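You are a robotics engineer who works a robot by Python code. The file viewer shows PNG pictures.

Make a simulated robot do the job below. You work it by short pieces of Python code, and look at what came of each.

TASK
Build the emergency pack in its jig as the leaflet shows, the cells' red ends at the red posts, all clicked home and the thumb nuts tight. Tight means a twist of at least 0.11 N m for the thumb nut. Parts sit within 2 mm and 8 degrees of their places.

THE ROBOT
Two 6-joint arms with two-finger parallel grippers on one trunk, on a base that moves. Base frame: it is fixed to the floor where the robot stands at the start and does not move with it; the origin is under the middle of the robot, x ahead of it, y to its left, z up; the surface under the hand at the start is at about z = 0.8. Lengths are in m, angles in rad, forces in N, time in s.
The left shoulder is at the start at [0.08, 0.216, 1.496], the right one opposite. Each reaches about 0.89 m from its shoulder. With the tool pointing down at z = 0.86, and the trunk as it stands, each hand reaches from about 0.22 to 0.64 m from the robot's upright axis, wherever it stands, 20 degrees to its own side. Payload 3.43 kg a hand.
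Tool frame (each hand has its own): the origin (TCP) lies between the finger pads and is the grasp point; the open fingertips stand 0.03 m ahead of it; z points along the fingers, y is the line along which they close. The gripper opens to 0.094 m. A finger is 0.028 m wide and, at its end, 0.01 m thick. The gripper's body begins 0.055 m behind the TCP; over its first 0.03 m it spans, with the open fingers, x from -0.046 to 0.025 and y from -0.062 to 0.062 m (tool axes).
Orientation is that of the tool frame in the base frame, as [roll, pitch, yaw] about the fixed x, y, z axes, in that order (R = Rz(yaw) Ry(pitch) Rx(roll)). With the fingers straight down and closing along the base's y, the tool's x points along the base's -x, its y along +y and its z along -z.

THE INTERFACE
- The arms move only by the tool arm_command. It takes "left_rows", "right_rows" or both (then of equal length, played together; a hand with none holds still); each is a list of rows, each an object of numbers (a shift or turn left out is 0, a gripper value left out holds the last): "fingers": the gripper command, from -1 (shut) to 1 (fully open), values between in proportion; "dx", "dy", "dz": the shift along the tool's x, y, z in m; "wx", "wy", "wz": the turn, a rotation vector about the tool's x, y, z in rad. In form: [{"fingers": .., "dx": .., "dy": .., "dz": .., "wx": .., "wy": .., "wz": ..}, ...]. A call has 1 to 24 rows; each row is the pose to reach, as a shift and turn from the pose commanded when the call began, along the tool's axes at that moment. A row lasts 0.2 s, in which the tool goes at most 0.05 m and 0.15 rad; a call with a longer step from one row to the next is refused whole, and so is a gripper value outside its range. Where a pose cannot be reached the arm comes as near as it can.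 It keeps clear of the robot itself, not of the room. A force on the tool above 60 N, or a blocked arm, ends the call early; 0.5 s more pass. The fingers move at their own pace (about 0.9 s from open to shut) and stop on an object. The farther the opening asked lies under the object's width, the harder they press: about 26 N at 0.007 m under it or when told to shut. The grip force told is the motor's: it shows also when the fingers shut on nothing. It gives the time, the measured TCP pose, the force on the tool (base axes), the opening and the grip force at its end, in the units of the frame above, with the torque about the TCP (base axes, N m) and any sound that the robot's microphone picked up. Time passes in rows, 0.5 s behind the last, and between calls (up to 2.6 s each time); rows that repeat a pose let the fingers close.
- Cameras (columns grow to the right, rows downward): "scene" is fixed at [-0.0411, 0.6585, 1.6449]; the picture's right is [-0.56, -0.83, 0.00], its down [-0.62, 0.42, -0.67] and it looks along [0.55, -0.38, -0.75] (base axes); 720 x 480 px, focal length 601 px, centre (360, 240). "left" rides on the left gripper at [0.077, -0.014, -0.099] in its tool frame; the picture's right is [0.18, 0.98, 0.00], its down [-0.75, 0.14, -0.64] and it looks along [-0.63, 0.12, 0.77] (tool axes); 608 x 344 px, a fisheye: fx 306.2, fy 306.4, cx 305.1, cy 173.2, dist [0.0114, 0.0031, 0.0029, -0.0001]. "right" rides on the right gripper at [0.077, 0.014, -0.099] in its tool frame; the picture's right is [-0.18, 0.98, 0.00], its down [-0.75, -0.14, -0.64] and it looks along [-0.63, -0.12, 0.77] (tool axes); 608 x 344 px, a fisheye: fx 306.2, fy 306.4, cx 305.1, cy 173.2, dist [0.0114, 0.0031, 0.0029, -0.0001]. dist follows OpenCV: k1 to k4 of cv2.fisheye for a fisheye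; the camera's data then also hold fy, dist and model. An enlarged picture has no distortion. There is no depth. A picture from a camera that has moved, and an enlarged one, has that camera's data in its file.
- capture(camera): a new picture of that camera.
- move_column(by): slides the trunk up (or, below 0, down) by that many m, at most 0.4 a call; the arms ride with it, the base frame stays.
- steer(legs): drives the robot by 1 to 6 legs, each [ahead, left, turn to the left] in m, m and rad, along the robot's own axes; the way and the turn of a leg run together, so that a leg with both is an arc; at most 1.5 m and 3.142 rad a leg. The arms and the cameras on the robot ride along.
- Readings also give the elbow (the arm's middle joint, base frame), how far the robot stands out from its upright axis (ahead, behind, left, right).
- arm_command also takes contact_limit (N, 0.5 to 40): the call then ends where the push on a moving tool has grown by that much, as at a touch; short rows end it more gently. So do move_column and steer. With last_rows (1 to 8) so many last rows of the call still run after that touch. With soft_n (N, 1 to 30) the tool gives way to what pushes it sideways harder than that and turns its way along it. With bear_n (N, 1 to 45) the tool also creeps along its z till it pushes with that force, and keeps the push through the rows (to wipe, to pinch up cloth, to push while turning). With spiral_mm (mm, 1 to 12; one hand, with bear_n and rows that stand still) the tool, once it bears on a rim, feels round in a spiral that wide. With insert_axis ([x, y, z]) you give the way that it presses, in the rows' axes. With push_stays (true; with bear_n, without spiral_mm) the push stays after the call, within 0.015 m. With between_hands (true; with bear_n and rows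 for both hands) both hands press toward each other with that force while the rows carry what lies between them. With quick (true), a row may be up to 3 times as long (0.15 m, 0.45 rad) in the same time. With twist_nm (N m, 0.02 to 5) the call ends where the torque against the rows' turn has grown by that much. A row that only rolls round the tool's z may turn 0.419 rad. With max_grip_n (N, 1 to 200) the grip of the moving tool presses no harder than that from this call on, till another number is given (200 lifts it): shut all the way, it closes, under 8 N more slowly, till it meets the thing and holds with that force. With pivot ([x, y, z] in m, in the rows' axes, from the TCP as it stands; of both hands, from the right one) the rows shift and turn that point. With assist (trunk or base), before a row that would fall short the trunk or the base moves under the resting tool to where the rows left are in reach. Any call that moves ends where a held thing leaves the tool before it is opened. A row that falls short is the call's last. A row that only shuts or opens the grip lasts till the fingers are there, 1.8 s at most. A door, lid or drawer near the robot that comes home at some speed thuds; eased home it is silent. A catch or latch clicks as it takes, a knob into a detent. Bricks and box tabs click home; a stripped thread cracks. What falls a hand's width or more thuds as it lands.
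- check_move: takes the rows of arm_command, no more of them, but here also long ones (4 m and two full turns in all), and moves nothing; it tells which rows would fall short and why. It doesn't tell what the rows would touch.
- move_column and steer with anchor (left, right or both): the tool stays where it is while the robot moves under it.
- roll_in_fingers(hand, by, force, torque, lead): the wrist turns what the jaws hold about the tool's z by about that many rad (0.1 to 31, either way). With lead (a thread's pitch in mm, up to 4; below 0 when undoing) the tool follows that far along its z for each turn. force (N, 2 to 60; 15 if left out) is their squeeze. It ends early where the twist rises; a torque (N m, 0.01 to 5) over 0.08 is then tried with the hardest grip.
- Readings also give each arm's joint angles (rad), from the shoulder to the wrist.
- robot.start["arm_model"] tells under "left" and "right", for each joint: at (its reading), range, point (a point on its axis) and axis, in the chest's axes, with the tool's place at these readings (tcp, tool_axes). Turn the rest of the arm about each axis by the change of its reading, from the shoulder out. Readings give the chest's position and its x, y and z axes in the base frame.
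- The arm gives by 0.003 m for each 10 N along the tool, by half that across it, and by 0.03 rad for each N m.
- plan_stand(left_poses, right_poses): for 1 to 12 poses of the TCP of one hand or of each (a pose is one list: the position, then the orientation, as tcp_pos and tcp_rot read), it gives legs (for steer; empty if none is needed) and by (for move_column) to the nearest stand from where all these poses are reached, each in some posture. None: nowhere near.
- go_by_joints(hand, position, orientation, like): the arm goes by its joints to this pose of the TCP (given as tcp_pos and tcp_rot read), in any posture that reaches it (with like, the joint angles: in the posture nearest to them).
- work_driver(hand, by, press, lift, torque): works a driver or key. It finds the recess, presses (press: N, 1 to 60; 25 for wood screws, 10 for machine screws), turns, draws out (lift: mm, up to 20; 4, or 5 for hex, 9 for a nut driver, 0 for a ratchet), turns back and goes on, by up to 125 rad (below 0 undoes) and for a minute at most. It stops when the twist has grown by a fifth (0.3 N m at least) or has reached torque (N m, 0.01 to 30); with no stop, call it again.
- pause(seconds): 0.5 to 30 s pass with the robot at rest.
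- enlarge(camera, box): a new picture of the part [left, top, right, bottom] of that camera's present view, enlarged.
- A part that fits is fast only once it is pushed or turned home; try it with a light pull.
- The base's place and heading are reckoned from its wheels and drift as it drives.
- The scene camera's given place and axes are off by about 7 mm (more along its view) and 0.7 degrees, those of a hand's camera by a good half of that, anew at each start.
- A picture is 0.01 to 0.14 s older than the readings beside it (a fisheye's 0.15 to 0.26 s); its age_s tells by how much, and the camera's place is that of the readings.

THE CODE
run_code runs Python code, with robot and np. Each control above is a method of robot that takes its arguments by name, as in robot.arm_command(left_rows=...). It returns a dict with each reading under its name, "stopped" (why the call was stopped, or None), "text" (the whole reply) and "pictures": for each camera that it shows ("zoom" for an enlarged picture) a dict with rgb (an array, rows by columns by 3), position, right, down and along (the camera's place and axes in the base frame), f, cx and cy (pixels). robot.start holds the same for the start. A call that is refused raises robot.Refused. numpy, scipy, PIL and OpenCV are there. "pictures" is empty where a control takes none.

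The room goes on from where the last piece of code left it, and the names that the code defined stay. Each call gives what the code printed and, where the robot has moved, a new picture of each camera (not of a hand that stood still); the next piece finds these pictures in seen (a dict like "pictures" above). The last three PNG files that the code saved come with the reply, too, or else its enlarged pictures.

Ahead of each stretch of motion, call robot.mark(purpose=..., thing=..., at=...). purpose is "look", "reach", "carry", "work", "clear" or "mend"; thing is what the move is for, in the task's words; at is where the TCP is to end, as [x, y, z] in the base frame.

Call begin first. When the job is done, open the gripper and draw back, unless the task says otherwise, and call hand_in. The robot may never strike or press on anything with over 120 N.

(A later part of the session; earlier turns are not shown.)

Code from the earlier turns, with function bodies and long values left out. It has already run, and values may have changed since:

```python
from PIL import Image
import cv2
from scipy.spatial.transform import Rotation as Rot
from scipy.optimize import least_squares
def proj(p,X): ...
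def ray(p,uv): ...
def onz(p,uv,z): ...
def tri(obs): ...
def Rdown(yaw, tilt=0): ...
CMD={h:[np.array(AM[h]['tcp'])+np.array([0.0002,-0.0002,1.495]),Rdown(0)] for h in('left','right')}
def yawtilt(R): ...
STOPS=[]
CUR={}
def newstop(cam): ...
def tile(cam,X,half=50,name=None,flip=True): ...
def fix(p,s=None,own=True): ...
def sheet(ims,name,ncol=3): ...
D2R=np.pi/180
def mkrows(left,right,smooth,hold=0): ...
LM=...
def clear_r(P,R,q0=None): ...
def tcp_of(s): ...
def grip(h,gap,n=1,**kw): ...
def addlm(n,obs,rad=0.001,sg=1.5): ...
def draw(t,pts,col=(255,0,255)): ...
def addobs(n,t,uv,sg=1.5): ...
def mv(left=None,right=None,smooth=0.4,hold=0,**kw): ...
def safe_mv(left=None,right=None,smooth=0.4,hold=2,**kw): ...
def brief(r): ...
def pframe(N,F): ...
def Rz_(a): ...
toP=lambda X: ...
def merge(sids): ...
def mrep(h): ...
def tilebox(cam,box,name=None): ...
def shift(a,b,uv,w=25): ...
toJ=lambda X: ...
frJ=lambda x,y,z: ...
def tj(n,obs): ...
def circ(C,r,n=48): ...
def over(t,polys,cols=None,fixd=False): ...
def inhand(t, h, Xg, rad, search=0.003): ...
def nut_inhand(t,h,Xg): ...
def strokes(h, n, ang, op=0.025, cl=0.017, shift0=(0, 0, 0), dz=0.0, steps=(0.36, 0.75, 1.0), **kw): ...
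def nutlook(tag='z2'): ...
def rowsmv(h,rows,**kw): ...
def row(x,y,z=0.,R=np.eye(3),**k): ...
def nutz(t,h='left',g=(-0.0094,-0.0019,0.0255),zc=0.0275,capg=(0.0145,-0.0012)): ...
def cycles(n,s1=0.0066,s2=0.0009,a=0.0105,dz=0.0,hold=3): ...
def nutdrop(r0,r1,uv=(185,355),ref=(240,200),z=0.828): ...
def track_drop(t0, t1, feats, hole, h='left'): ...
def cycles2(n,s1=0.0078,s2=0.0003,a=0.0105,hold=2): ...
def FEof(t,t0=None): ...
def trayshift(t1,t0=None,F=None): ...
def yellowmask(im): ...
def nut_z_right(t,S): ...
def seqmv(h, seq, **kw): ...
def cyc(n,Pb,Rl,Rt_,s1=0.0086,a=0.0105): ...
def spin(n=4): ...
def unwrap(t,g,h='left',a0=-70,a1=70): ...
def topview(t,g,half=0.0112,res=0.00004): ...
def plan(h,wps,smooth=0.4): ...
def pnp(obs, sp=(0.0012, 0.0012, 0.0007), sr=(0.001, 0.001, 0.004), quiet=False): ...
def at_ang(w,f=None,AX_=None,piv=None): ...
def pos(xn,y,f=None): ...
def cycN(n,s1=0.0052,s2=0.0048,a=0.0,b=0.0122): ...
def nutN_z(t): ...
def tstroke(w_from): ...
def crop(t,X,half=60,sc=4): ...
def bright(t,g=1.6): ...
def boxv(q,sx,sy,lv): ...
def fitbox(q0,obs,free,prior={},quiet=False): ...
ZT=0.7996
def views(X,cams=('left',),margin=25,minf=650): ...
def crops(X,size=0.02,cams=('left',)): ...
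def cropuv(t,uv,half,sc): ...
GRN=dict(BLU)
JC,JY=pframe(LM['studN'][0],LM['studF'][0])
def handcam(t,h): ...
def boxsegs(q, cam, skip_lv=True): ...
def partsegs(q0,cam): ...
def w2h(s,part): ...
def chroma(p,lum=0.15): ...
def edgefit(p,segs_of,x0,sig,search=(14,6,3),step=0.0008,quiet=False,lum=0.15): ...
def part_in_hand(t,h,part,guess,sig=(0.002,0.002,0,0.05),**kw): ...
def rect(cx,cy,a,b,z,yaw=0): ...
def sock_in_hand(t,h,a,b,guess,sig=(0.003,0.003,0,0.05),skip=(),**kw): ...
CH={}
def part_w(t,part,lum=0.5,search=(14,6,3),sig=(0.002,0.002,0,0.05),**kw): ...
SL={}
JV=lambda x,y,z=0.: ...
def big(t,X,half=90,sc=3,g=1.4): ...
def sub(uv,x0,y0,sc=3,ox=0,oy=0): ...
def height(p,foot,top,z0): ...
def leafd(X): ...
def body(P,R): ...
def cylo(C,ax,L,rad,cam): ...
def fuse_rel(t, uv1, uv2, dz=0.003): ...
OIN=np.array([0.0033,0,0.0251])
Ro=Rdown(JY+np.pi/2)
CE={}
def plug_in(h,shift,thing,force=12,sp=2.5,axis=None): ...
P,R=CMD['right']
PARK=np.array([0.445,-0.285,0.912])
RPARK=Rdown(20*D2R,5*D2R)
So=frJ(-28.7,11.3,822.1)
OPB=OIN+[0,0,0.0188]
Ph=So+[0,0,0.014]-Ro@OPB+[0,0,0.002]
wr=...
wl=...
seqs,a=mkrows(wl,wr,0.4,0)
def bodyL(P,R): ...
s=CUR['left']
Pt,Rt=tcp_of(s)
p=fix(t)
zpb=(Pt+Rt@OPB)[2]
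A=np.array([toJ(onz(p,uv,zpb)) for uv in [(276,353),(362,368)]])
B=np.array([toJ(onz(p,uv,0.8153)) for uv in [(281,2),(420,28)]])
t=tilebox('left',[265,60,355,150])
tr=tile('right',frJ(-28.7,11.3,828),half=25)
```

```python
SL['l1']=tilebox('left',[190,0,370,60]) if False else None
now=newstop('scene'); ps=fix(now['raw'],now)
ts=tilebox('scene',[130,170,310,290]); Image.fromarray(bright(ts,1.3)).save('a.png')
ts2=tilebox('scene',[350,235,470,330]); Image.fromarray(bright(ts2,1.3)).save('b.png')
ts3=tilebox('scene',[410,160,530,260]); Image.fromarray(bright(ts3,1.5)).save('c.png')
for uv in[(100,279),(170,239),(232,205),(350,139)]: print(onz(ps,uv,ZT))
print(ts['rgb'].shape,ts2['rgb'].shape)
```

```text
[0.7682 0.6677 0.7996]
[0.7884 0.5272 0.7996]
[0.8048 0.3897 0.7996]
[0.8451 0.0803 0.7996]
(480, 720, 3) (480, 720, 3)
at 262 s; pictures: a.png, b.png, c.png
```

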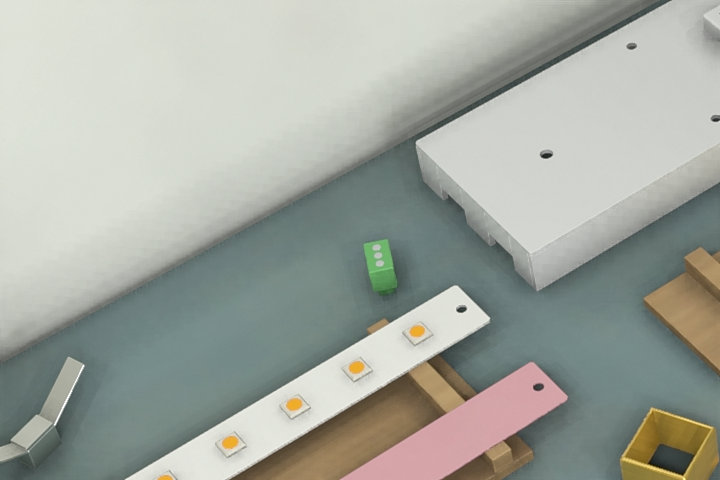

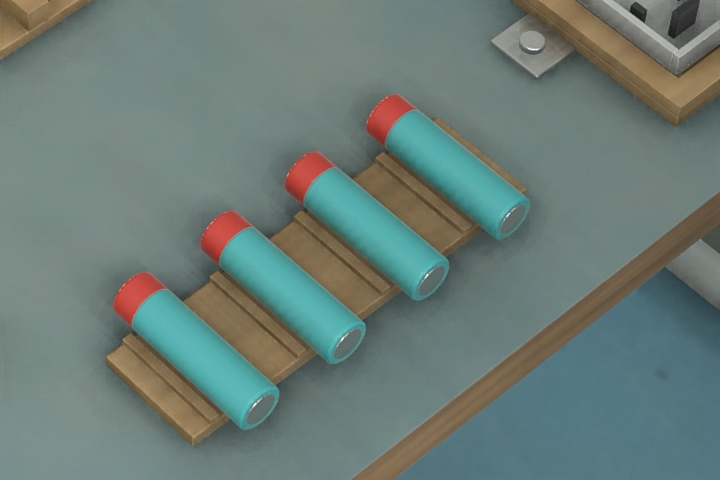

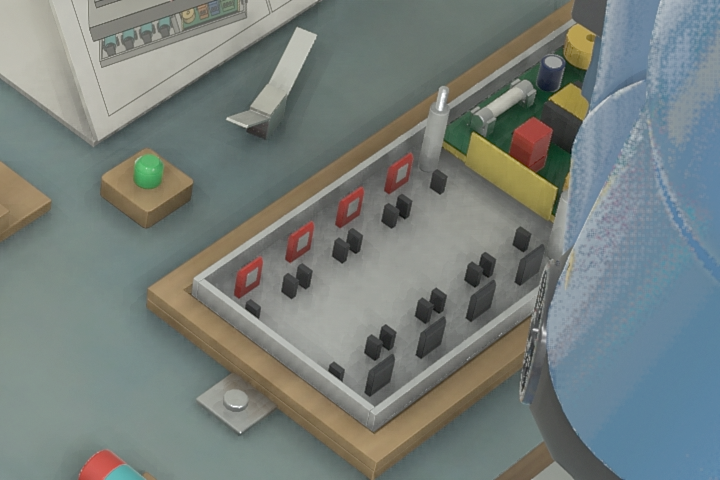

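```python
SC={'cells':ts2,'tray':ts3,'cover':ts}
P,R=CMD['left']
Rg=Rdown(GRN['yaw']-np.pi/2); Pg=np.array([GRN['x'],GRN['y'],0.8184])-Rg@np.array([0.0025,0,0.024]); Ph=Pg+[0.001,0.001,0.018]
robot.mark(purpose='clear',thing='orange terminal',at=[float(P[0]),float(P[1]),0.895])
r=grip('left',0.017)
robot.mark(purpose='reach',thing='green terminal',at=[float(v) for v in Pg])
wl=[dict(P=P+[0,0,0.038],R=R,v=0.12),dict(P=np.array([0.53,0.06,0.902]),R=Rdown(68*D2R),v=0.22,w=0.7,gap=0.026),dict(P=Ph+[-0.015,-0.025,0.016],R=Rg,v=0.24,w=0.7),dict(P=Ph,R=Rg,v=0.1)]
seqs,a=mkrows(wl,None,0.4,0); print([toJ(p_).round(0).tolist() for p_,R_,f in seqs['left']][:8],len(seqs['left']))
r=safe_mv(left=wl)
t=tile('left',np.array([GRN['x'],GRN['y'],0.812]),half=45)
x,fr,im=part_w(t,GRN,lum=0.15,search=(25,12,6,3),sig=(0.003,0.003,0,0.05)); Pt,Rt=tcp_of(CUR['left']); print('in tool',Rt.T@(x[:3]-Pt)*1000, 'yaw rel',x[3]/D2R-yawtilt(Rt)[0], Pt)
newstop('right'); tr=tile('right',frJ(-10,0,828),half=50)
sheet([im,bright(tr,1.3)],'a',2)
```

```text
t 262.5 stopped: None
  left [ 0.4738 -0.0857  0.8607] ypr [97.32  0.23  0.03] d_cmd mm [0.7 0.  0.8] F [0.8, -0.5, 0.0] T [0.05, 0.03, 0.0] gap 0.0173 grip 0.1
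  right [ 0.446  -0.2864  0.9105] ypr [19.97 -5.04 -0.15] d_cmd mm [ 1.  -1.4 -1.5] F [0.1, -0.1, 0.2] T [-0.02, -0.02, 0.03] gap 0.0303 grip 0.0
[[-28.0, 14.0, 866.0], [-28.0, 16.0, 883.0], [-19.0, 32.0, 896.0], [-1.0, 64.0, 899.0], [19.0, 101.0, 900.0], [39.0, 137.0, 901.0], [59.0, 170.0, 900.0], [79.0, 201.0, 898.0]] 20
t 266.9 stopped: None
  left [0.7135 0.447  0.8588] ypr [-17.28  -0.4   -0.15] d_cmd mm [ 0.5  0.2 -1.6] F [0.2, -0.5, -1.4] T [-0.02, 0.02, -0.01] gap 0.0265 grip 0.0
  right [ 0.4459 -0.2862  0.9105] ypr [19.97 -5.04 -0.15] d_cmd mm [ 0.9 -1.2 -1.5] F [0.1, -0.7, 0.8] T [-0.01, 0.03, 0.02] gap 0.0303 grip 0.2
fit [710.65 446.15 818.46] [73.23] inliers 0.88
in tool [ 3.1162 -2.2269 40.4463] yaw rel 90.54565862286131 [0.7141 0.4476 0.8589]
at 267 s; pictures: scene, left, a.png
```

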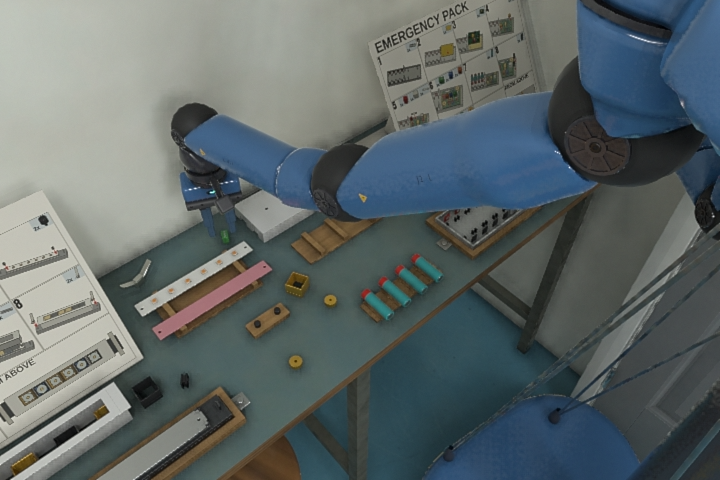

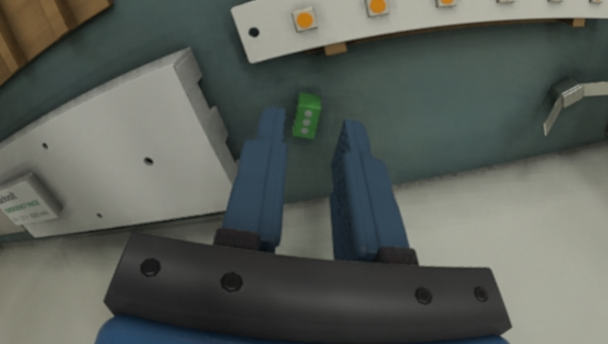

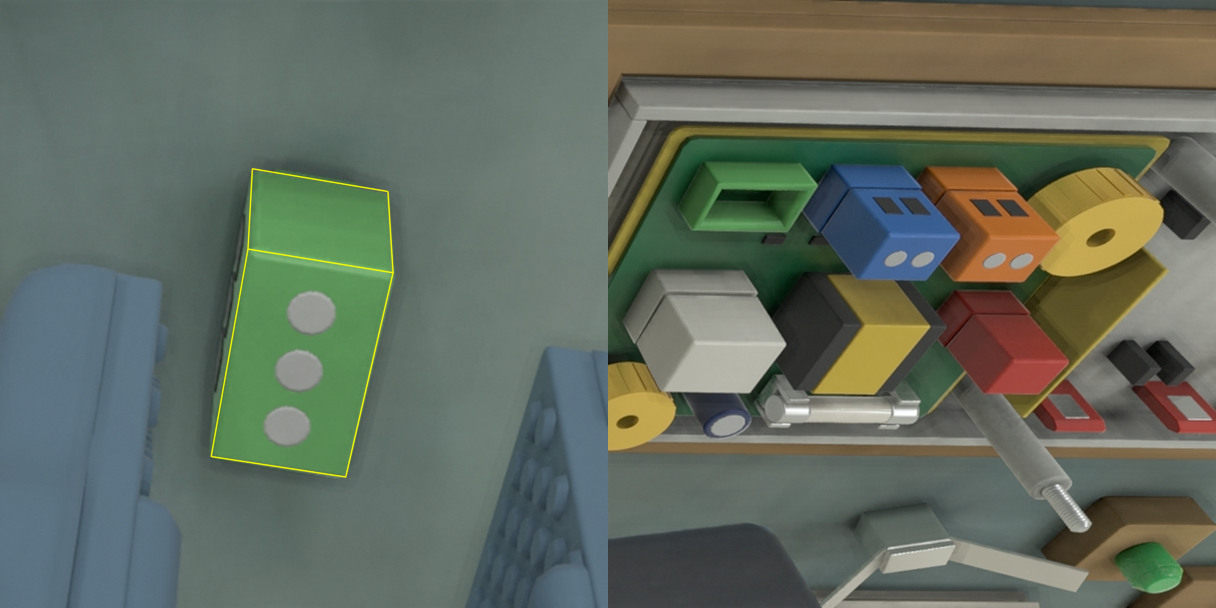

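```python
CV={}
CV['g1']=tilebox('left',[110,35,270,195]); CV['g2']=tilebox('left',[0,110,140,250]); CV['g0']=tilebox('left',[0,10,290,300])
P,R=CMD['left']; gt=Rt.T@(x[:3]-Pt)
r=mv(left=[dict(P=P+R@(gt-[0.0025,0,0.024]),R=R,v=0.05)],hold=1)
r=grip('left',0); newstop('left')
tg=tilebox('left',[260,65,360,165])
xg,fr,im=part_in_hand(tg,'left',GRN,[-0.0025,0,-0.024,np.pi/2],search=(16,8,3))
CV['g3']=tilebox('left',[90,50,260,220]); CV['g4']=tilebox('left',[0,130,140,270])
sheet([im,bright(CV['g0'],1.2),bright(CV['g1'],1.2),bright(CV['g2'],1.2)],'a',2)
```

```text
t 268.0 stopped: None
  left [0.7114 0.4448 0.8424] ypr [-17.28  -0.23  -0.21] d_cmd mm [-0.4 -0.1 -1.6] F [0.3, -0.4, 0.1] T [0.02, 0.0, -0.02] gap 0.0265 grip 0.0
  right [ 0.446  -0.2862  0.9105] ypr [19.97 -5.04 -0.15] d_cmd mm [ 1.  -1.2 -1.5] F [0.5, 0.3, 1.7] T [0.0, 0.01, -0.01] gap 0.0303 grip 0.0
t 269.0 stopped: None
  left [0.7116 0.4448 0.8421] ypr [-17.8   -0.29  -0.09] d_cmd mm [-0.2 -0.1 -1.9] F [-0.1, -0.2, -0.3] T [-0.01, -0.02, 0.02] gap 0.0107 grip 25.8
  right [ 0.446  -0.2862  0.9105] ypr [19.97 -5.04 -0.15] d_cmd mm [ 1.  -1.2 -1.5] F [0.4, -0.1, 0.1] T [0.02, 0.02, -0.01] gap 0.0303 grip 0.1
fit [ -2.24  -0.12 -24.  ] [89.42] inliers 0.70
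at 269 s; pictures: scene, left, a.png
```

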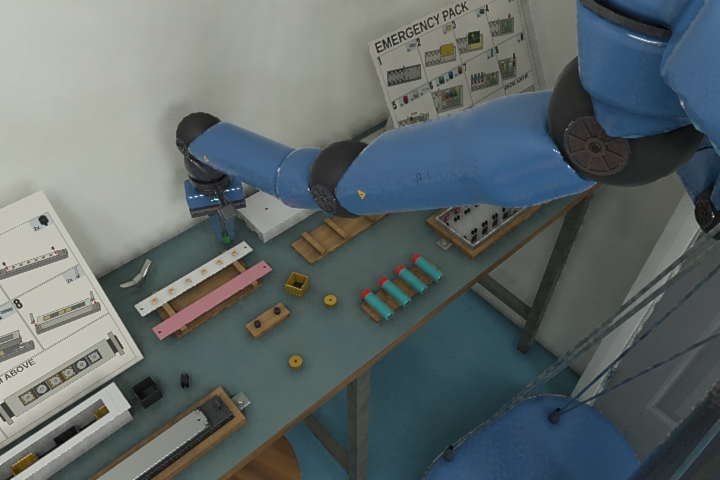

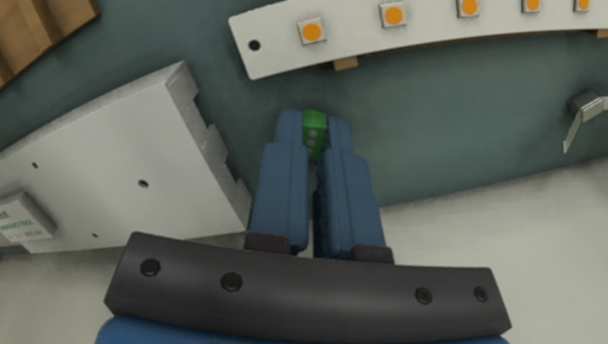

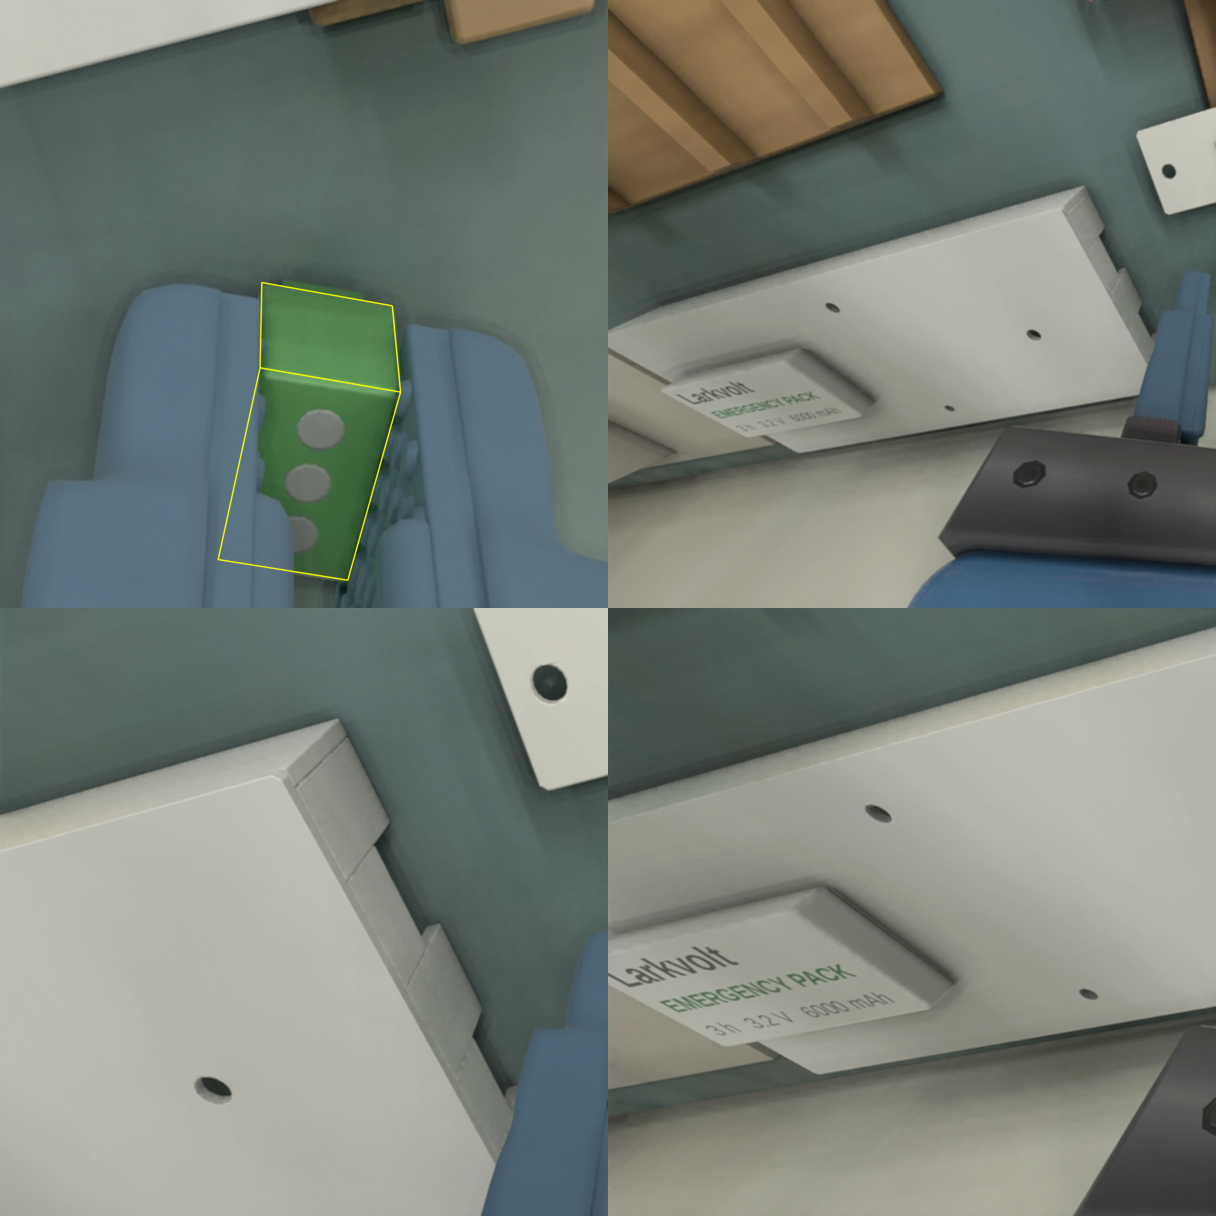

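```python
GIN=np.array([0.00224,0,0.024]); GPB=GIN+[0,0,0.0188]
P,R=CMD['left']; Rp=Rdown(JY-np.pi/2)
Sg=frJ(-28.8,-29.9,822.1); Ph=Sg+[0,0,0.016]-Rp@GPB+[0.001,0.0015,0.0015]; print(Ph)
wl=[dict(P=P+[-0.003,-0.003,0.04],R=R,v=0.12),dict(P=np.array([0.60,0.19,0.903]),R=Rdown(-52*D2R),v=0.24),dict(P=np.array([0.487,-0.095,0.903]),R=Rp,v=0.24),dict(P=Ph,R=Rp,v=0.09)]
seqs,a=mkrows(wl,None,0.4,0); print([toJ(p_+R_@GPB).round(0).tolist() for p_,R_,f in seqs['left']])
robot.mark(purpose='carry',thing='green terminal',at=[float(v) for v in Ph-[0,0,0.0228]])
r=safe_mv(left=wl)
t=tilebox('left',[265,55,360,150])
sheet([bright(t,1.4),over(t,[rect(-28.8,-29.9,5.7,9.7,822.1)])],'a',2)
```

```text
[ 0.4798 -0.1301  0.8824]
[[275.0, 509.0, 807.0], [274.0, 508.0, 823.0], [264.0, 493.0, 839.0], [244.0, 460.0, 845.0], [221.0, 421.0, 848.0], [198.0, 382.0, 851.0], [175.0, 344.0, 854.0], [151.0, 305.0, 858.0], [129.0, 265.0, 860.0], [106.0, 226.0, 860.0], [84.0, 186.0, 860.0], [62.0, 146.0, 860.0], [40.0, 107.0, 860.0], [18.0, 67.0, 860.0], [-3.0, 29.0, 860.0], [-17.0, 1.0, 856.0], [-23.0, -15.0, 848.0], [-26.0, -25.0, 842.0], [-28.0, -29.0, 840.0]]
t 273.4 stopped: None
  left [ 0.4798 -0.1313  0.8834] ypr [-82.25  -0.11  -0.21] d_cmd mm [-0.  -1.2  1. ] F [0.5, -0.6, -0.8] T [-0.01, 0.01, -0.01] gap 0.0107 grip 26.0
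  right [ 0.4459 -0.2862  0.9105] ypr [19.97 -5.04 -0.15] d_cmd mm [ 0.9 -1.2 -1.5] F [0.7, -0.5, -0.1] T [-0.01, 0.0, -0.04] gap 0.0303 grip 0.1
at 273 s; pictures: scene, left, a.png
```

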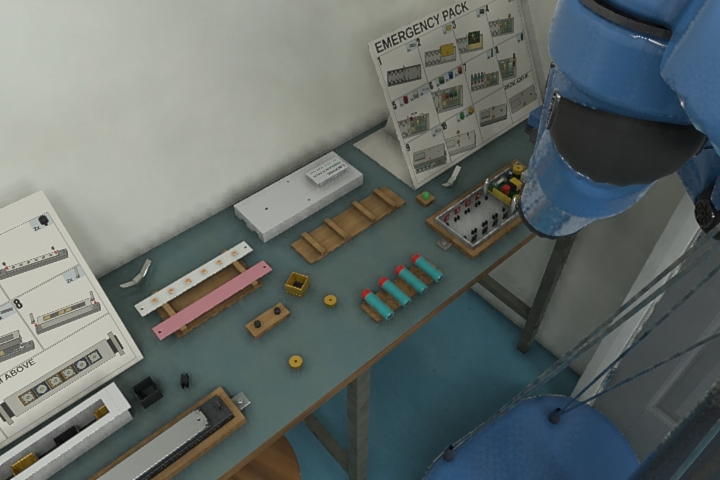

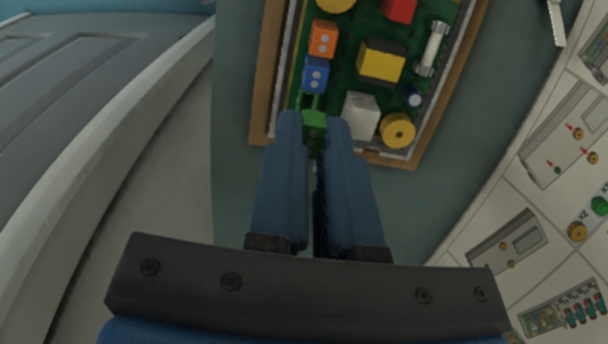

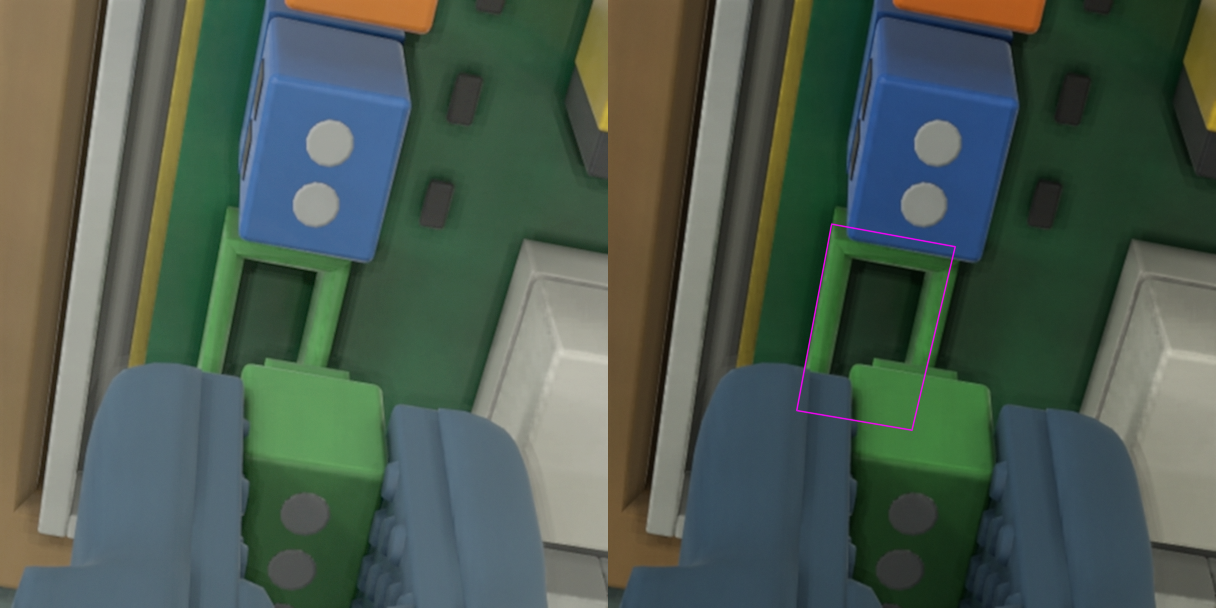

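```python
s=CUR['left']; Pt,Rt=tcp_of(s); p=fix(t); zpb=(Pt+Rt@GPB)[2]; print(Pt,zpb,toJ(Pt+Rt@GPB))
A=np.array([toJ(onz(p,uv,zpb)) for uv in [(266,358),(349,372)]]); print('plug',A,A.mean(0)-[0,7.32,0])
B=np.array([toJ(onz(p,uv,0.8356)) for uv in [(330,143),(316,204)]]); print('blue screws',B,B.mean(0)-[0,22.6,0])
B=np.array([toJ(onz(p,uv,0.8221)) for uv in [(224,235),(349,263),(328,367),(198,365)]]); print('sock',B)
B=np.array([toJ(onz(p,uv,0.8211)) for uv in [(243,259),(318,272)]]); print('hole',B,B.mean(0)-[0,7.65,0])
SL['g']=tile('left',frJ(20,-60,812),half=30); sheet([bright(SL['g'],1.3)],'a',2)
```

```text
[ 0.481  -0.1309  0.8842] 0.8414110629860464 [-26.63 -29.75 841.41]
plug [[-30.05 -22.47 841.41]
 [-23.   -22.43 841.41]] [-26.525 -29.77  841.41 ]
blue screws [[-28.07  -5.85 835.6 ]
 [-28.11 -11.05 835.6 ]] [-28.09 -31.05 835.6 ]
sock [[-34.24 -21.26 822.1 ]
 [-22.54 -21.76 822.1 ]
 [-22.19 -32.48 822.1 ]
 [-34.38 -34.63 822.1 ]]
hole [[-32.05 -23.68 821.1 ]
 [-25.02 -23.63 821.1 ]] [-28.535 -31.305 821.1  ]
at 273 s; pictures: a.png
```

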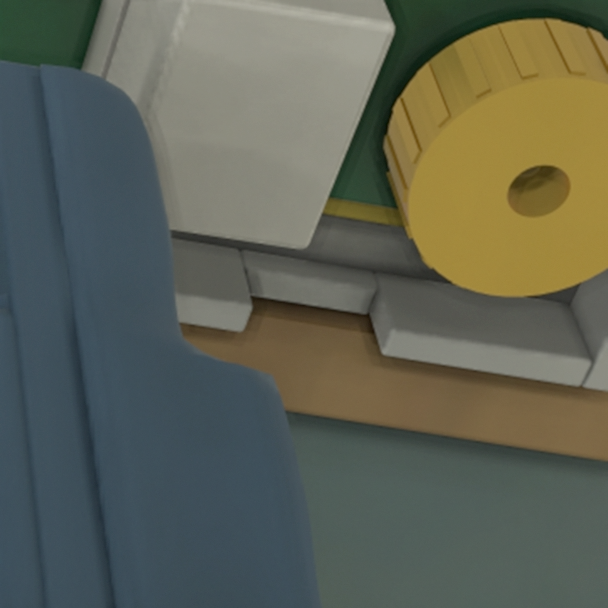

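```python
r=plug_in('left',JV(-1.7,-0.7,-15),'green terminal')
t=tilebox('left',[265,55,360,150]); newstop('right'); tr=tile('right',frJ(-28.7,-25,828),half=28); sheet([bright(t,1.4),bright(tr,1.5)],'a',2)
```

```text
t 274.6 stopped: None
  left [ 0.4789 -0.1307  0.8681] ypr [-82.25  -0.11  -0.09] d_cmd mm [0.7 0.3 0.7] F [-0.3, -0.5, -1.0] T [-0.02, -0.02, 0.03] gap 0.0107 grip 26.5
  right [ 0.4459 -0.2863  0.9105] ypr [19.97 -5.04 -0.15] d_cmd mm [ 0.9 -1.3 -1.5] F [0.7, -0.4, 0.0] T [-0.04, 0.02, -0.03] gap 0.0303 grip 0.0
t 277.0 stopped: stopped in row 2 (left hand): it sank and bears again, or is held from two sides; the commanded pose is now the measured one
  left [ 0.4781 -0.1325  0.8593] ypr [-82.25  -0.11  -0.21] d_cmd mm [0. 0. 0.] F [-1.4, 0.7, 1.0] T [-0.01, 0.02, 0.0] gap 0.0107 grip 26.0
  right [ 0.4456 -0.2861  0.9107] ypr [19.97 -5.04 -0.15] d_cmd mm [ 0.6 -1.1 -1.3] F [0.6, -0.2, 0.0] T [0.0, 0.0, 0.0] gap 0.0303 grip 0.1
   | the left tool went since the first touch: [0.0, -0.0006, 0.0002]
   | heard: snap
   mean force, tool axes [-0.35 -0.42 -5.38]
at 277 s; pictures: scene, left, a.png
```

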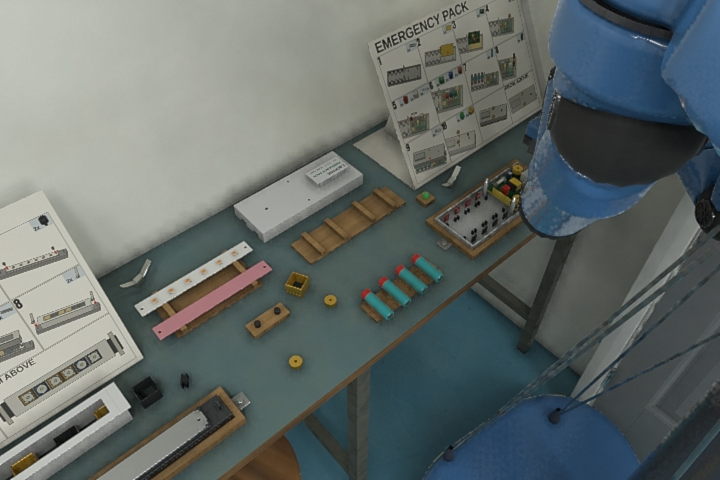

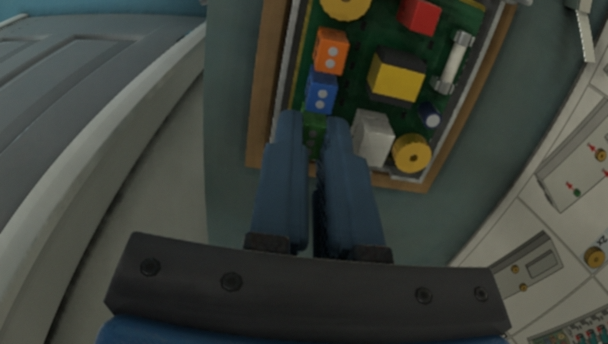

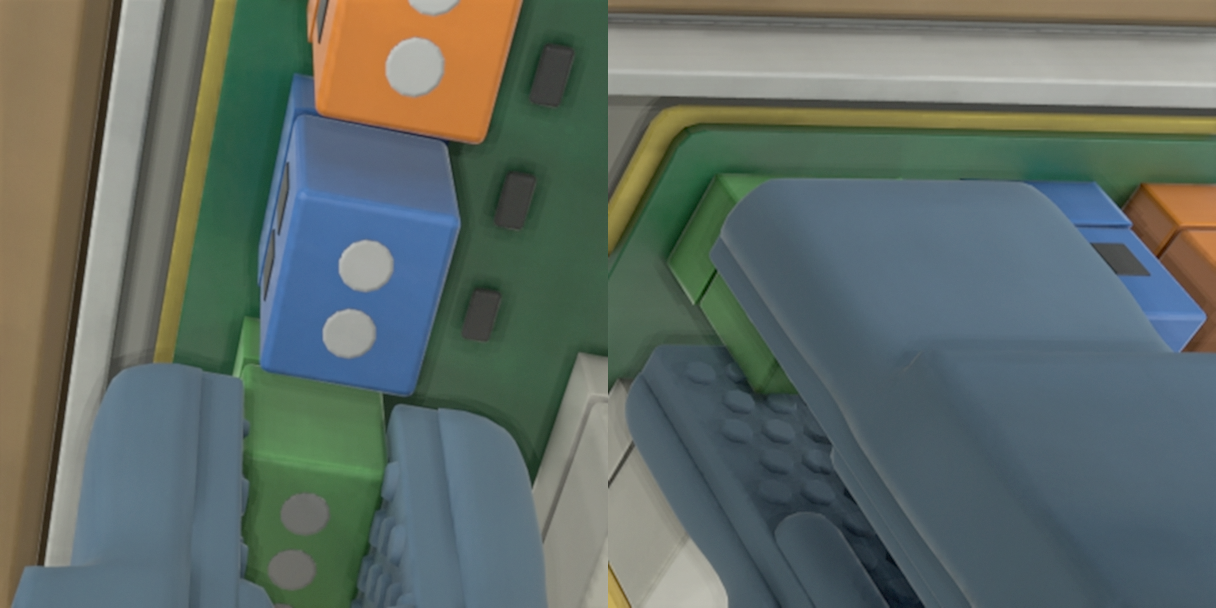

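```python
import inspect; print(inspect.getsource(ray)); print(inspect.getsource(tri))
def rayd(p,uv):
    d=ray(p,uv); d=d[1] if isinstance(d,tuple) else d; return d/np.linalg.norm(d)
pa,pb,psc=fix(CE['l1a']),fix(CE['l1b']),fix(SC['cells'])
# silhouette points and end marks: (cell, picture, uv)
sil=[(0,pa,(150,248)),(0,pa,(470,312)),(0,pa,(120,372)),(0,pa,(425,431)),(1,pa,(60,485)),(1,pa,(325,533)),
     (1,pb,(190,75)),(1,pb,(490,130)),(1,pb,(165,192)),(1,pb,(470,242)),(2,pb,(160,286)),(2,pb,(375,319)),(2,pb,(170,392)),(2,pb,(360,420)),(3,pb,(195,455)),(3,pb,(285,469)),(3,pb,(225,554)),(3,pb,(280,562)),
     (0,psc,(420,111)),(0,psc,(522,196)),(0,psc,(384,150)),(0,psc,(490,236)),(3,psc,(168,290)),(3,psc,(272,385)),(3,psc,(131,329)),(3,psc,(238,427))]
neg=[(0,psc,(513,217)),(1,psc,(430,279)),(2,psc,(346,343)),(3,psc,(260,408))]
pos=[(0,pa,(46,295)),(1,pb,(87,121))]
def cellmodel(x):
    x0,y0,z,yaw,pitch,rad,L=x[:7]; a=np.array([np.cos(yaw),np.sin(yaw),0]); b=np.array([-a[1],a[0],0])
    return [np.array([x0,y0,z])+k*pitch*b for k in range(4)],a,rad,L
def res(x):
    C,a,rad,L=cellmodel(x); o=[]
    for k,p,uv in sil:
        d=rayd(p,uv); n=np.cross(d,a); n/=np.linalg.norm(n); o.append((abs((C[k]-p['position'])@n)-rad)*1000*(1 if p is not psc else 0.4))
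    for lst,sg in((neg,-1),(pos,1)):
        for k,p,uv in lst:
            d=rayd(p,uv); v=C[k]+sg*L/2*a-p['position']; o+=list((v-d*(v@d))*1000*(1 if p is not psc else 0.4))
    return np.array(o)
q=least_squares(res,[0.43,0.17,0.815,0.13,0.045,0.009,0.065],x_scale=1e-3); print(q.x,np.degrees(q.x[3]),np.round(q.fun,1))
CELLS,CAX,CR,CL=cellmodel(q.x); print(CELLS)
# holders from the right camera's view of the first holder
pn,pf=fix(CH['r1n']),fix(CH['r1f'])
print('black post', height(pn,(284,319),(246,352),0.8045), height(pn,(332,457),(295,501),0.8045))
print('red post', height(pf,(410,238),(427,260),0.8045))
print('clip', height(pn,(485,468),(470,497),0.8045), height(pf,(295,478),(299,505),0.8045))
print([ (k,toJ(LM[k]) if not isinstance(LM[k],dict) else LM[k].keys()) for k in ('tr0','tr1','tr2','tr3','pilN','pilF','h1','p1','p2','jwFL','jwFR')])
```

```text
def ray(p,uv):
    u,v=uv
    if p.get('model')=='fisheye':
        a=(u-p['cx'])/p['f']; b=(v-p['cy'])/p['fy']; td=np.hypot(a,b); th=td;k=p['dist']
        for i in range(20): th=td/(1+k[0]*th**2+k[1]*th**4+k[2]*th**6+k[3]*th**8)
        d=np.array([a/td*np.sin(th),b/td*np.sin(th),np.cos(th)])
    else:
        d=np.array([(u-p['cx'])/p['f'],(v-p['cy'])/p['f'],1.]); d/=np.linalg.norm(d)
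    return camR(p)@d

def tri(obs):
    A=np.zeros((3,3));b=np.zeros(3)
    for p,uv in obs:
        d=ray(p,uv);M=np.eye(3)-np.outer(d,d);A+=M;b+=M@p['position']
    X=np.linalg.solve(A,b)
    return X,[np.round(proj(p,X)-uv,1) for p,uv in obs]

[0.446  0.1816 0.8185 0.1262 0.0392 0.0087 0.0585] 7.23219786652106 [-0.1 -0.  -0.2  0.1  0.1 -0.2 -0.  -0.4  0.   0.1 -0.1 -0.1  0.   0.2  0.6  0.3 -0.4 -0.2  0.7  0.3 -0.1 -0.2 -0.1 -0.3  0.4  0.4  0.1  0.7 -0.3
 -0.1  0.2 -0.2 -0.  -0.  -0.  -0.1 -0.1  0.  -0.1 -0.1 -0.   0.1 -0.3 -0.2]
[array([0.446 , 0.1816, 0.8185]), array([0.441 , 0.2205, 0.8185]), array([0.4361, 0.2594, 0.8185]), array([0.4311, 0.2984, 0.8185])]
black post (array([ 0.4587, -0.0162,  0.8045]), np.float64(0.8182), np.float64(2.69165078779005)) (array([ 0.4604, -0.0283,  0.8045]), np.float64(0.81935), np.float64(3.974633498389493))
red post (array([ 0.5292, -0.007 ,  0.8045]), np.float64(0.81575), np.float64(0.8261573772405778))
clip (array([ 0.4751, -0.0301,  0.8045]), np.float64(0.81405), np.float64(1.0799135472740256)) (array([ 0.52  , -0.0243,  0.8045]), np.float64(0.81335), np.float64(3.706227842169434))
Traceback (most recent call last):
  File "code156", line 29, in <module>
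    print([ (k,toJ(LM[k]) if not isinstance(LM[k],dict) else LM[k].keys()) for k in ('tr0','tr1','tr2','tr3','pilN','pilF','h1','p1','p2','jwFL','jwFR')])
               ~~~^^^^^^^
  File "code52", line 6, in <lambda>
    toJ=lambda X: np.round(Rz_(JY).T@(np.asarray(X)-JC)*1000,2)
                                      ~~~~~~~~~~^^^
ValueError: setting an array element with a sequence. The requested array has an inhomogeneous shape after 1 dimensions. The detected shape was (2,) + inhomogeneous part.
at 277 s; pictures: none, as the robot has not moved
```

```python
for k in ('tr0','tr1','tr2','tr3','pilN','pilF','h1','p1','p2','jwFL','jwFR'): 
    v=LM[k]; print(k,toJ(v[0]) if isinstance(v,(list,tuple)) else v)
X=frJ(0,175,812)
cand=[]
for s in STOPS:
    if s['cam']=='scene': continue
    p=fix(s['raw'],s); u,v=proj(p,X); d=np.linalg.norm(p['position']-X)
    if 10<u<598 and 5<v<235 and (X-p['position'])@p['along']>0: 
        n=[i for i,tt in enumerate(s['tiles']) if np.all((proj(fix(tt),X)>0)&(proj(fix(tt),X)<608))]
        print(s['id'],s['cam'],s['t'],int(u),int(v),round(d,3),toJ(p['position']).round(0),n,[int(s['tiles'][i]['f']) for i in n])
```

```text
tr0 [148.58 240.14 832.44]
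tr1 [148.05 253.84 832.86]
tr2 [168.4  254.   832.75]
tr3 [168.67 240.3  832.68]
pilN [-34.08  59.24 850.89]
pilF [ 33.78  58.96 850.99]
h1 [  8.25  48.52 866.43]
p1 [-27.2   34.   829.29]
p2 [ 29.31 -35.86 829.1 ]
jwFL [  8.43 -19.42 821.93]
jwFR [  8.44 -39.   821.91]
0 left 1.9 20 41 0.476 [ -53.  539. 1113.] [4] [476]
4 right 4.6 464 110 0.519 [-215. -172. 1132.] [0, 3] [171, 1314]
7 right 6.2 445 100 0.484 [-209. -123. 1132.] [2] [1267]
10 right 8.3 476 167 0.417 [-209. -128. 1007.] [2] [1219]
12 right 11.0 587 163 0.439 [-171. -181. 1005.] [] []
13 left 15.1 474 74 0.232 [ -45.   47. 1000.] [4] [600]
14 right 15.1 587 164 0.44 [-171. -182. 1004.] [] []
15 left 17.2 491 155 0.221 [-82.  32. 959.] [4] [645]
16 right 17.2 587 164 0.44 [-171. -182. 1004.] [] []
17 left 18.8 500 164 0.211 [-81.  33. 946.] [] []
18 right 18.8 587 164 0.44 [-171. -182. 1004.] [] []
20 right 24.2 587 164 0.44 [-171. -182. 1004.] [] []
21 left 28.5 536 158 0.253 [-76. -14. 962.] [] []
22 right 28.5 587 164 0.44 [-171. -182. 1003.] [] []
23 left 29.0 535 157 0.253 [-77. -13. 963.] [] []
24 left 31.2 544 171 0.245 [-78. -14. 948.] [] []
25 left 36.1 100 223 0.242 [ 31. 383. 932.] [2] [171]
27 left 37.9 106 158 0.206 [ 41. 329. 943.] [] []
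28 left 39.1 99 171 0.198 [ 39. 328. 931.] [] []
29 left 39.9 99 171 0.198 [ 40. 328. 932.] [] []
89 right 258.6 590 167 0.439 [-171. -183.  999.] [] []
91 right 261.7 590 167 0.439 [-172. -183.  999.] [] []
94 right 266.9 590 167 0.439 [-171. -183.  999.] [] []
98 right 277.0 590 167 0.439 [-172. -183.  999.] [] []
at 277 s; pictures: none, as the robot has not moved
```

```python
A_=STOPS[13]['tiles'][4]; B_=STOPS[15]['tiles'][4]
sheet([bright(A_,1.3),bright(B_,1.3)],'a',2)
im=cv2.resize(bright(SC['tray'],1.5)[150:450,170:570],None,fx=3,fy=3,interpolation=cv2.INTER_CUBIC); Image.fromarray(im).save('b.png')
```

```text
at 277 s; pictures: a.png, b.png
```

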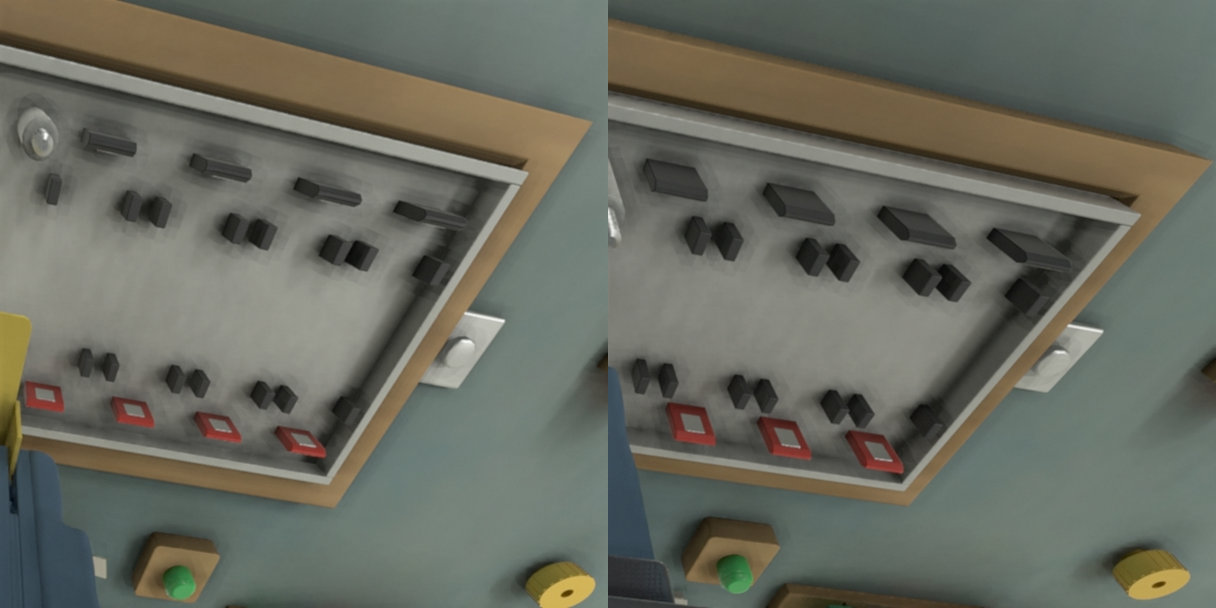

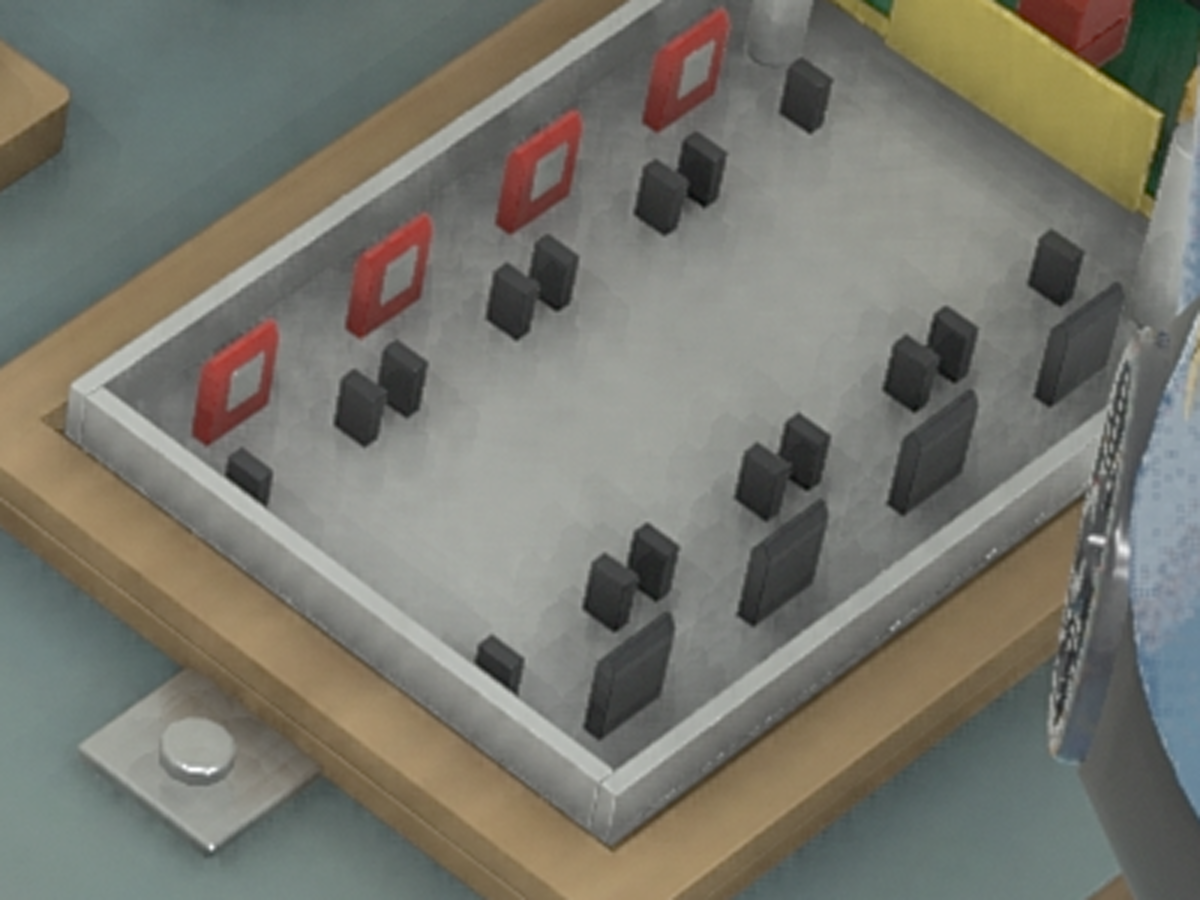

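```python
psc=fix(SC['tray']); g=lambda uv: np.array(sub(uv,170,150,3))
# shift the scene view so that the far pillar's tip fits
tip=frJ(33.8,59,851); e=proj(psc,tip)-np.array([443.5,88.5]); print('tip err px',e)
psc=dict(psc); psc['cx']-=e[0]; psc['cy']-=e[1]
zs=np.linspace(0.795,0.82,251); k=np.argmin([np.linalg.norm(proj(psc,np.r_[tip[:2],z])-g((778,45))) for z in zs]); zf=zs[k]; print('floor',zf,proj(psc,np.r_[tip[:2],zf]),g((778,45)))
for name,f,tp in(('clip',(1062,305),(1068,256)),('clip',(915,411),(920,362)),('clip',(518,338),(520,291)),('post',(598,739),(605,675)),('post',(900,514),(907,452)),('red',(207,443),(209,385))):
    F,z,e=height(psc,g(f),g(tp),zf); print(name,toJ(F),round(z,4),round(e,1))
pn,pf=fix(CH['r1n']),fix(CH['r1f']); p13,p15=fix(A_),fix(B_)
for name,obs in(('n1a',[(pn,(444,518)),(psc,g((1059,240)))]),('n1b',[(pn,(362,248)),(psc,g((954,317)))]),('n2a',[(pn,(326,133)),(psc,g((912,346)))]),('f1a',[(pf,(266,528)),(psc,g((808,70)))]),('f1b',[(pf,(227,216)),(psc,g((704,143)))]),('f2a',[(pf,(209,82)),(psc,g((662,170)))]),
    ('wallNL',[(p13,(528,174)),(p15,(1140-608,215)),(psc,g((612,792)))]),('wallFL',[(p13,(330,485)),(p15,(905-608,490)),(psc,g((70,385)))])):
    X,e=tri(obs); print(name,toJ(X),e)
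zc=0.8145
for rowp in([(808,70),(704,143),(662,170),(555,247),(512,274),(405,351),(362,380),(250,461)],[(1059,240),(954,317),(912,346),(806,425),(763,455),(655,534),(611,564),(500,648)]):
    print([toJ(onz(psc,g(uv),zc))[:2].tolist() for uv in rowp])
print([toJ(onz(pn,uv,zc)) for uv in[(412,509),(470,497),(477,528),(418,539),(325,236),(390,222),(399,260),(335,275)]])
print([toJ(onz(pf,uv,zc)) for uv in[(229,517),(299,505),(302,540),(233,553),(185,202),(263,188),(268,233),(190,248)]])
```

```text
tip err px [ 6.1974 18.8648]
floor 0.8084 [427.1209 164.2678] [429.     164.6667]
clip [-24.98  68.75 808.4 ] 0.8175 2.2
clip [-24.43  98.76 808.4 ] 0.8175 2.3
clip [ 19.75 127.9  808.4 ] 0.8172 2.3
post [-34.63 174.28 808.4 ] 0.8205 2.2
post [-35.13 114.75 808.4 ] 0.82 2.7
red [ 34.43 173.2  808.4 ] 0.8194 2.3
n1a [-21.55  68.37 817.88] [array([-1.6,  3.6]), array([-0.9,  0.2])]
n1b [-21.49  90.33 818.21] [array([-2.2,  4.4]), array([-1. ,  0.1])]
n2a [-21.39  98.65 818.41] [array([-1.3,  2.6]), array([-0.6,  0.1])]
f1a [ 22.3   68.29 817.78] [array([-4.7,  6.1]), array([-1.5, -0. ])]
f1b [ 22.25  90.21 818.44] [array([-6.1,  7.3]), array([-1.6, -0.2])]
f2a [ 22.33  98.52 818.77] [array([-4.4,  5.2]), array([-1.1, -0.2])]
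wallNL [-47.05 186.18 816.61] [array([-0.9,  1.8]), array([-0.9,  4. ]), array([2.6, 2.1])]
wallFL [ 47.86 186.03 816.96] [array([-0.6, -0.2]), array([-0.1,  2.6]), array([0.8, 1.9])]
[[23.73, 64.87], [23.96, 86.34], [24.36, 94.55], [24.35, 116.42], [24.84, 124.55], [24.82, 145.94], [25.06, 154.17], [24.99, 176.1]]
[[-20.0, 64.95], [-19.82, 86.7], [-19.54, 95.05], [-19.51, 116.69], [-19.27, 125.09], [-19.07, 146.43], [-18.74, 154.73], [-18.87, 176.53]]
[array([-24.83,  69.1 , 814.5 ]), array([-19.18,  69.12, 814.5 ]), array([-19.37,  66.35, 814.5 ]), array([-25.15,  66.41, 814.5 ]), array([-24.9 ,  91.57, 814.5 ]), array([-19.12,  91.54, 814.5 ]), array([-19.3 ,  88.72, 814.5 ]), array([-25.09,  88.65, 814.5 ])]
[array([ 19.91,  69.24, 814.5 ]), array([ 25.77,  69.09, 814.5 ]), array([ 25.69,  66.36, 814.5 ]), array([ 19.83,  66.41, 814.5 ]), array([ 19.87,  91.56, 814.5 ]), array([ 25.8 ,  91.35, 814.5 ]), array([ 25.79,  88.45, 814.5 ]), array([ 19.77,  88.58, 814.5 ])]
at 277 s; pictures: none, as the robot has not moved
```

```python
def Rroll(yaw,roll,tilt=0): return Rz_(yaw)@Rot.from_euler('y',-tilt).as_matrix()@Rot.from_euler('x',roll).as_matrix()@np.diag([-1.,1,-1])
CY=7.3*D2R; Rc=Rroll(CY,12*D2R)
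C0=CELLS[0].copy(); Pc=C0-Rc@np.array([0,0,0.0273]); Ph=Pc-Rc@np.array([0,0,0.021])+[0,0,0.0015]
P,R=CMD['left']
wl=[dict(P=P+[0,0,0.034],R=R,v=0.12),dict(P=np.array([0.468,0.0,0.895]),R=Rroll(-42*D2R,5*D2R),v=0.2,w=0.7,gap=0.031),dict(P=Ph+[0.002,-0.02,0.008],R=Rc,v=0.2,w=0.7),dict(P=Ph,R=Rc,v=0.1)]
seqs,a=mkrows(wl,None,0.4,0); print([toJ(p_).round(0).tolist() for p_,R_,f in seqs['left']]); print(robot.check_move(**a)['text'])
robot.mark(purpose='clear',thing='green terminal',at=[float(P[0]),float(P[1]),0.893])
r=grip('left',0.017)
robot.mark(purpose='reach',thing='cell',at=[float(v) for v in Pc])
r=safe_mv(left=wl)
t=tilebox('left',[220,20,400,200])
def cyl_over(t,C,a,L,rad):
    b=np.cross([0,0,1],a); th=np.linspace(0,2*np.pi,40); ring=lambda c: c+rad*(np.cos(th)[:,None]*b+np.sin(th)[:,None]*np.array([0,0,1]))
    return [cylo(C,a,L,rad,fix(t)['position']),ring(C-a*L/2),ring(C+a*L/2)]
newstop('right'); tr=tile('right',frJ(-10,-10,828),half=50)
sheet([bright(t,1.3),over(t,cyl_over(t,C0,CAX,0.065,0.009)),bright(tr,1.3)],'a',2)
```

```text
[[-30.0, -33.0, 865.0], [-30.0, -31.0, 881.0], [-29.0, -17.0, 892.0], [-27.0, 7.0, 894.0], [-26.0, 33.0, 894.0], [-25.0, 59.0, 894.0], [-23.0, 84.0, 895.0], [-22.0, 109.0, 893.0], [-22.0, 134.0, 891.0], [-22.0, 158.0, 887.0], [-22.0, 182.0, 884.0], [-21.0, 207.0, 881.0], [-21.0, 231.0, 878.0], [-21.0, 253.0, 874.0], [-20.0, 268.0, 869.0], [-20.0, 273.0, 867.0]]
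every row is in reach
t 277.6 stopped: None
  left [ 0.478  -0.1322  0.8569] ypr [-82.2   -0.11  -0.21] d_cmd mm [-0.1  0.3 -2.4] F [-0.2, -0.2, 0.2] T [0.03, 0.01, 0.01] gap 0.0172 grip 0.2
  right [ 0.4462 -0.2865  0.9104] ypr [19.97 -5.04 -0.15] d_cmd mm [ 1.2 -1.5 -1.6] F [0.3, -0.1, 0.5] T [-0.02, 0.0, 0.02] gap 0.0303 grip 0.0
t 281.3 stopped: None
  left [0.4469 0.1718 0.8671] ypr [ 7.43  0.11 11.89] d_cmd mm [-0.3  0.2 -0.1] F [0.9, -0.6, 0.6] T [-0.03, -0.04, 0.02] gap 0.0313 grip 0.1
  right [ 0.4458 -0.2863  0.9105] ypr [19.97 -5.04 -0.15] d_cmd mm [ 0.8 -1.3 -1.5] F [0.6, 0.3, -0.8] T [-0.02, 0.0, -0.03] gap 0.0303 grip 0.1
at 281 s; pictures: scene, left, a.png
```

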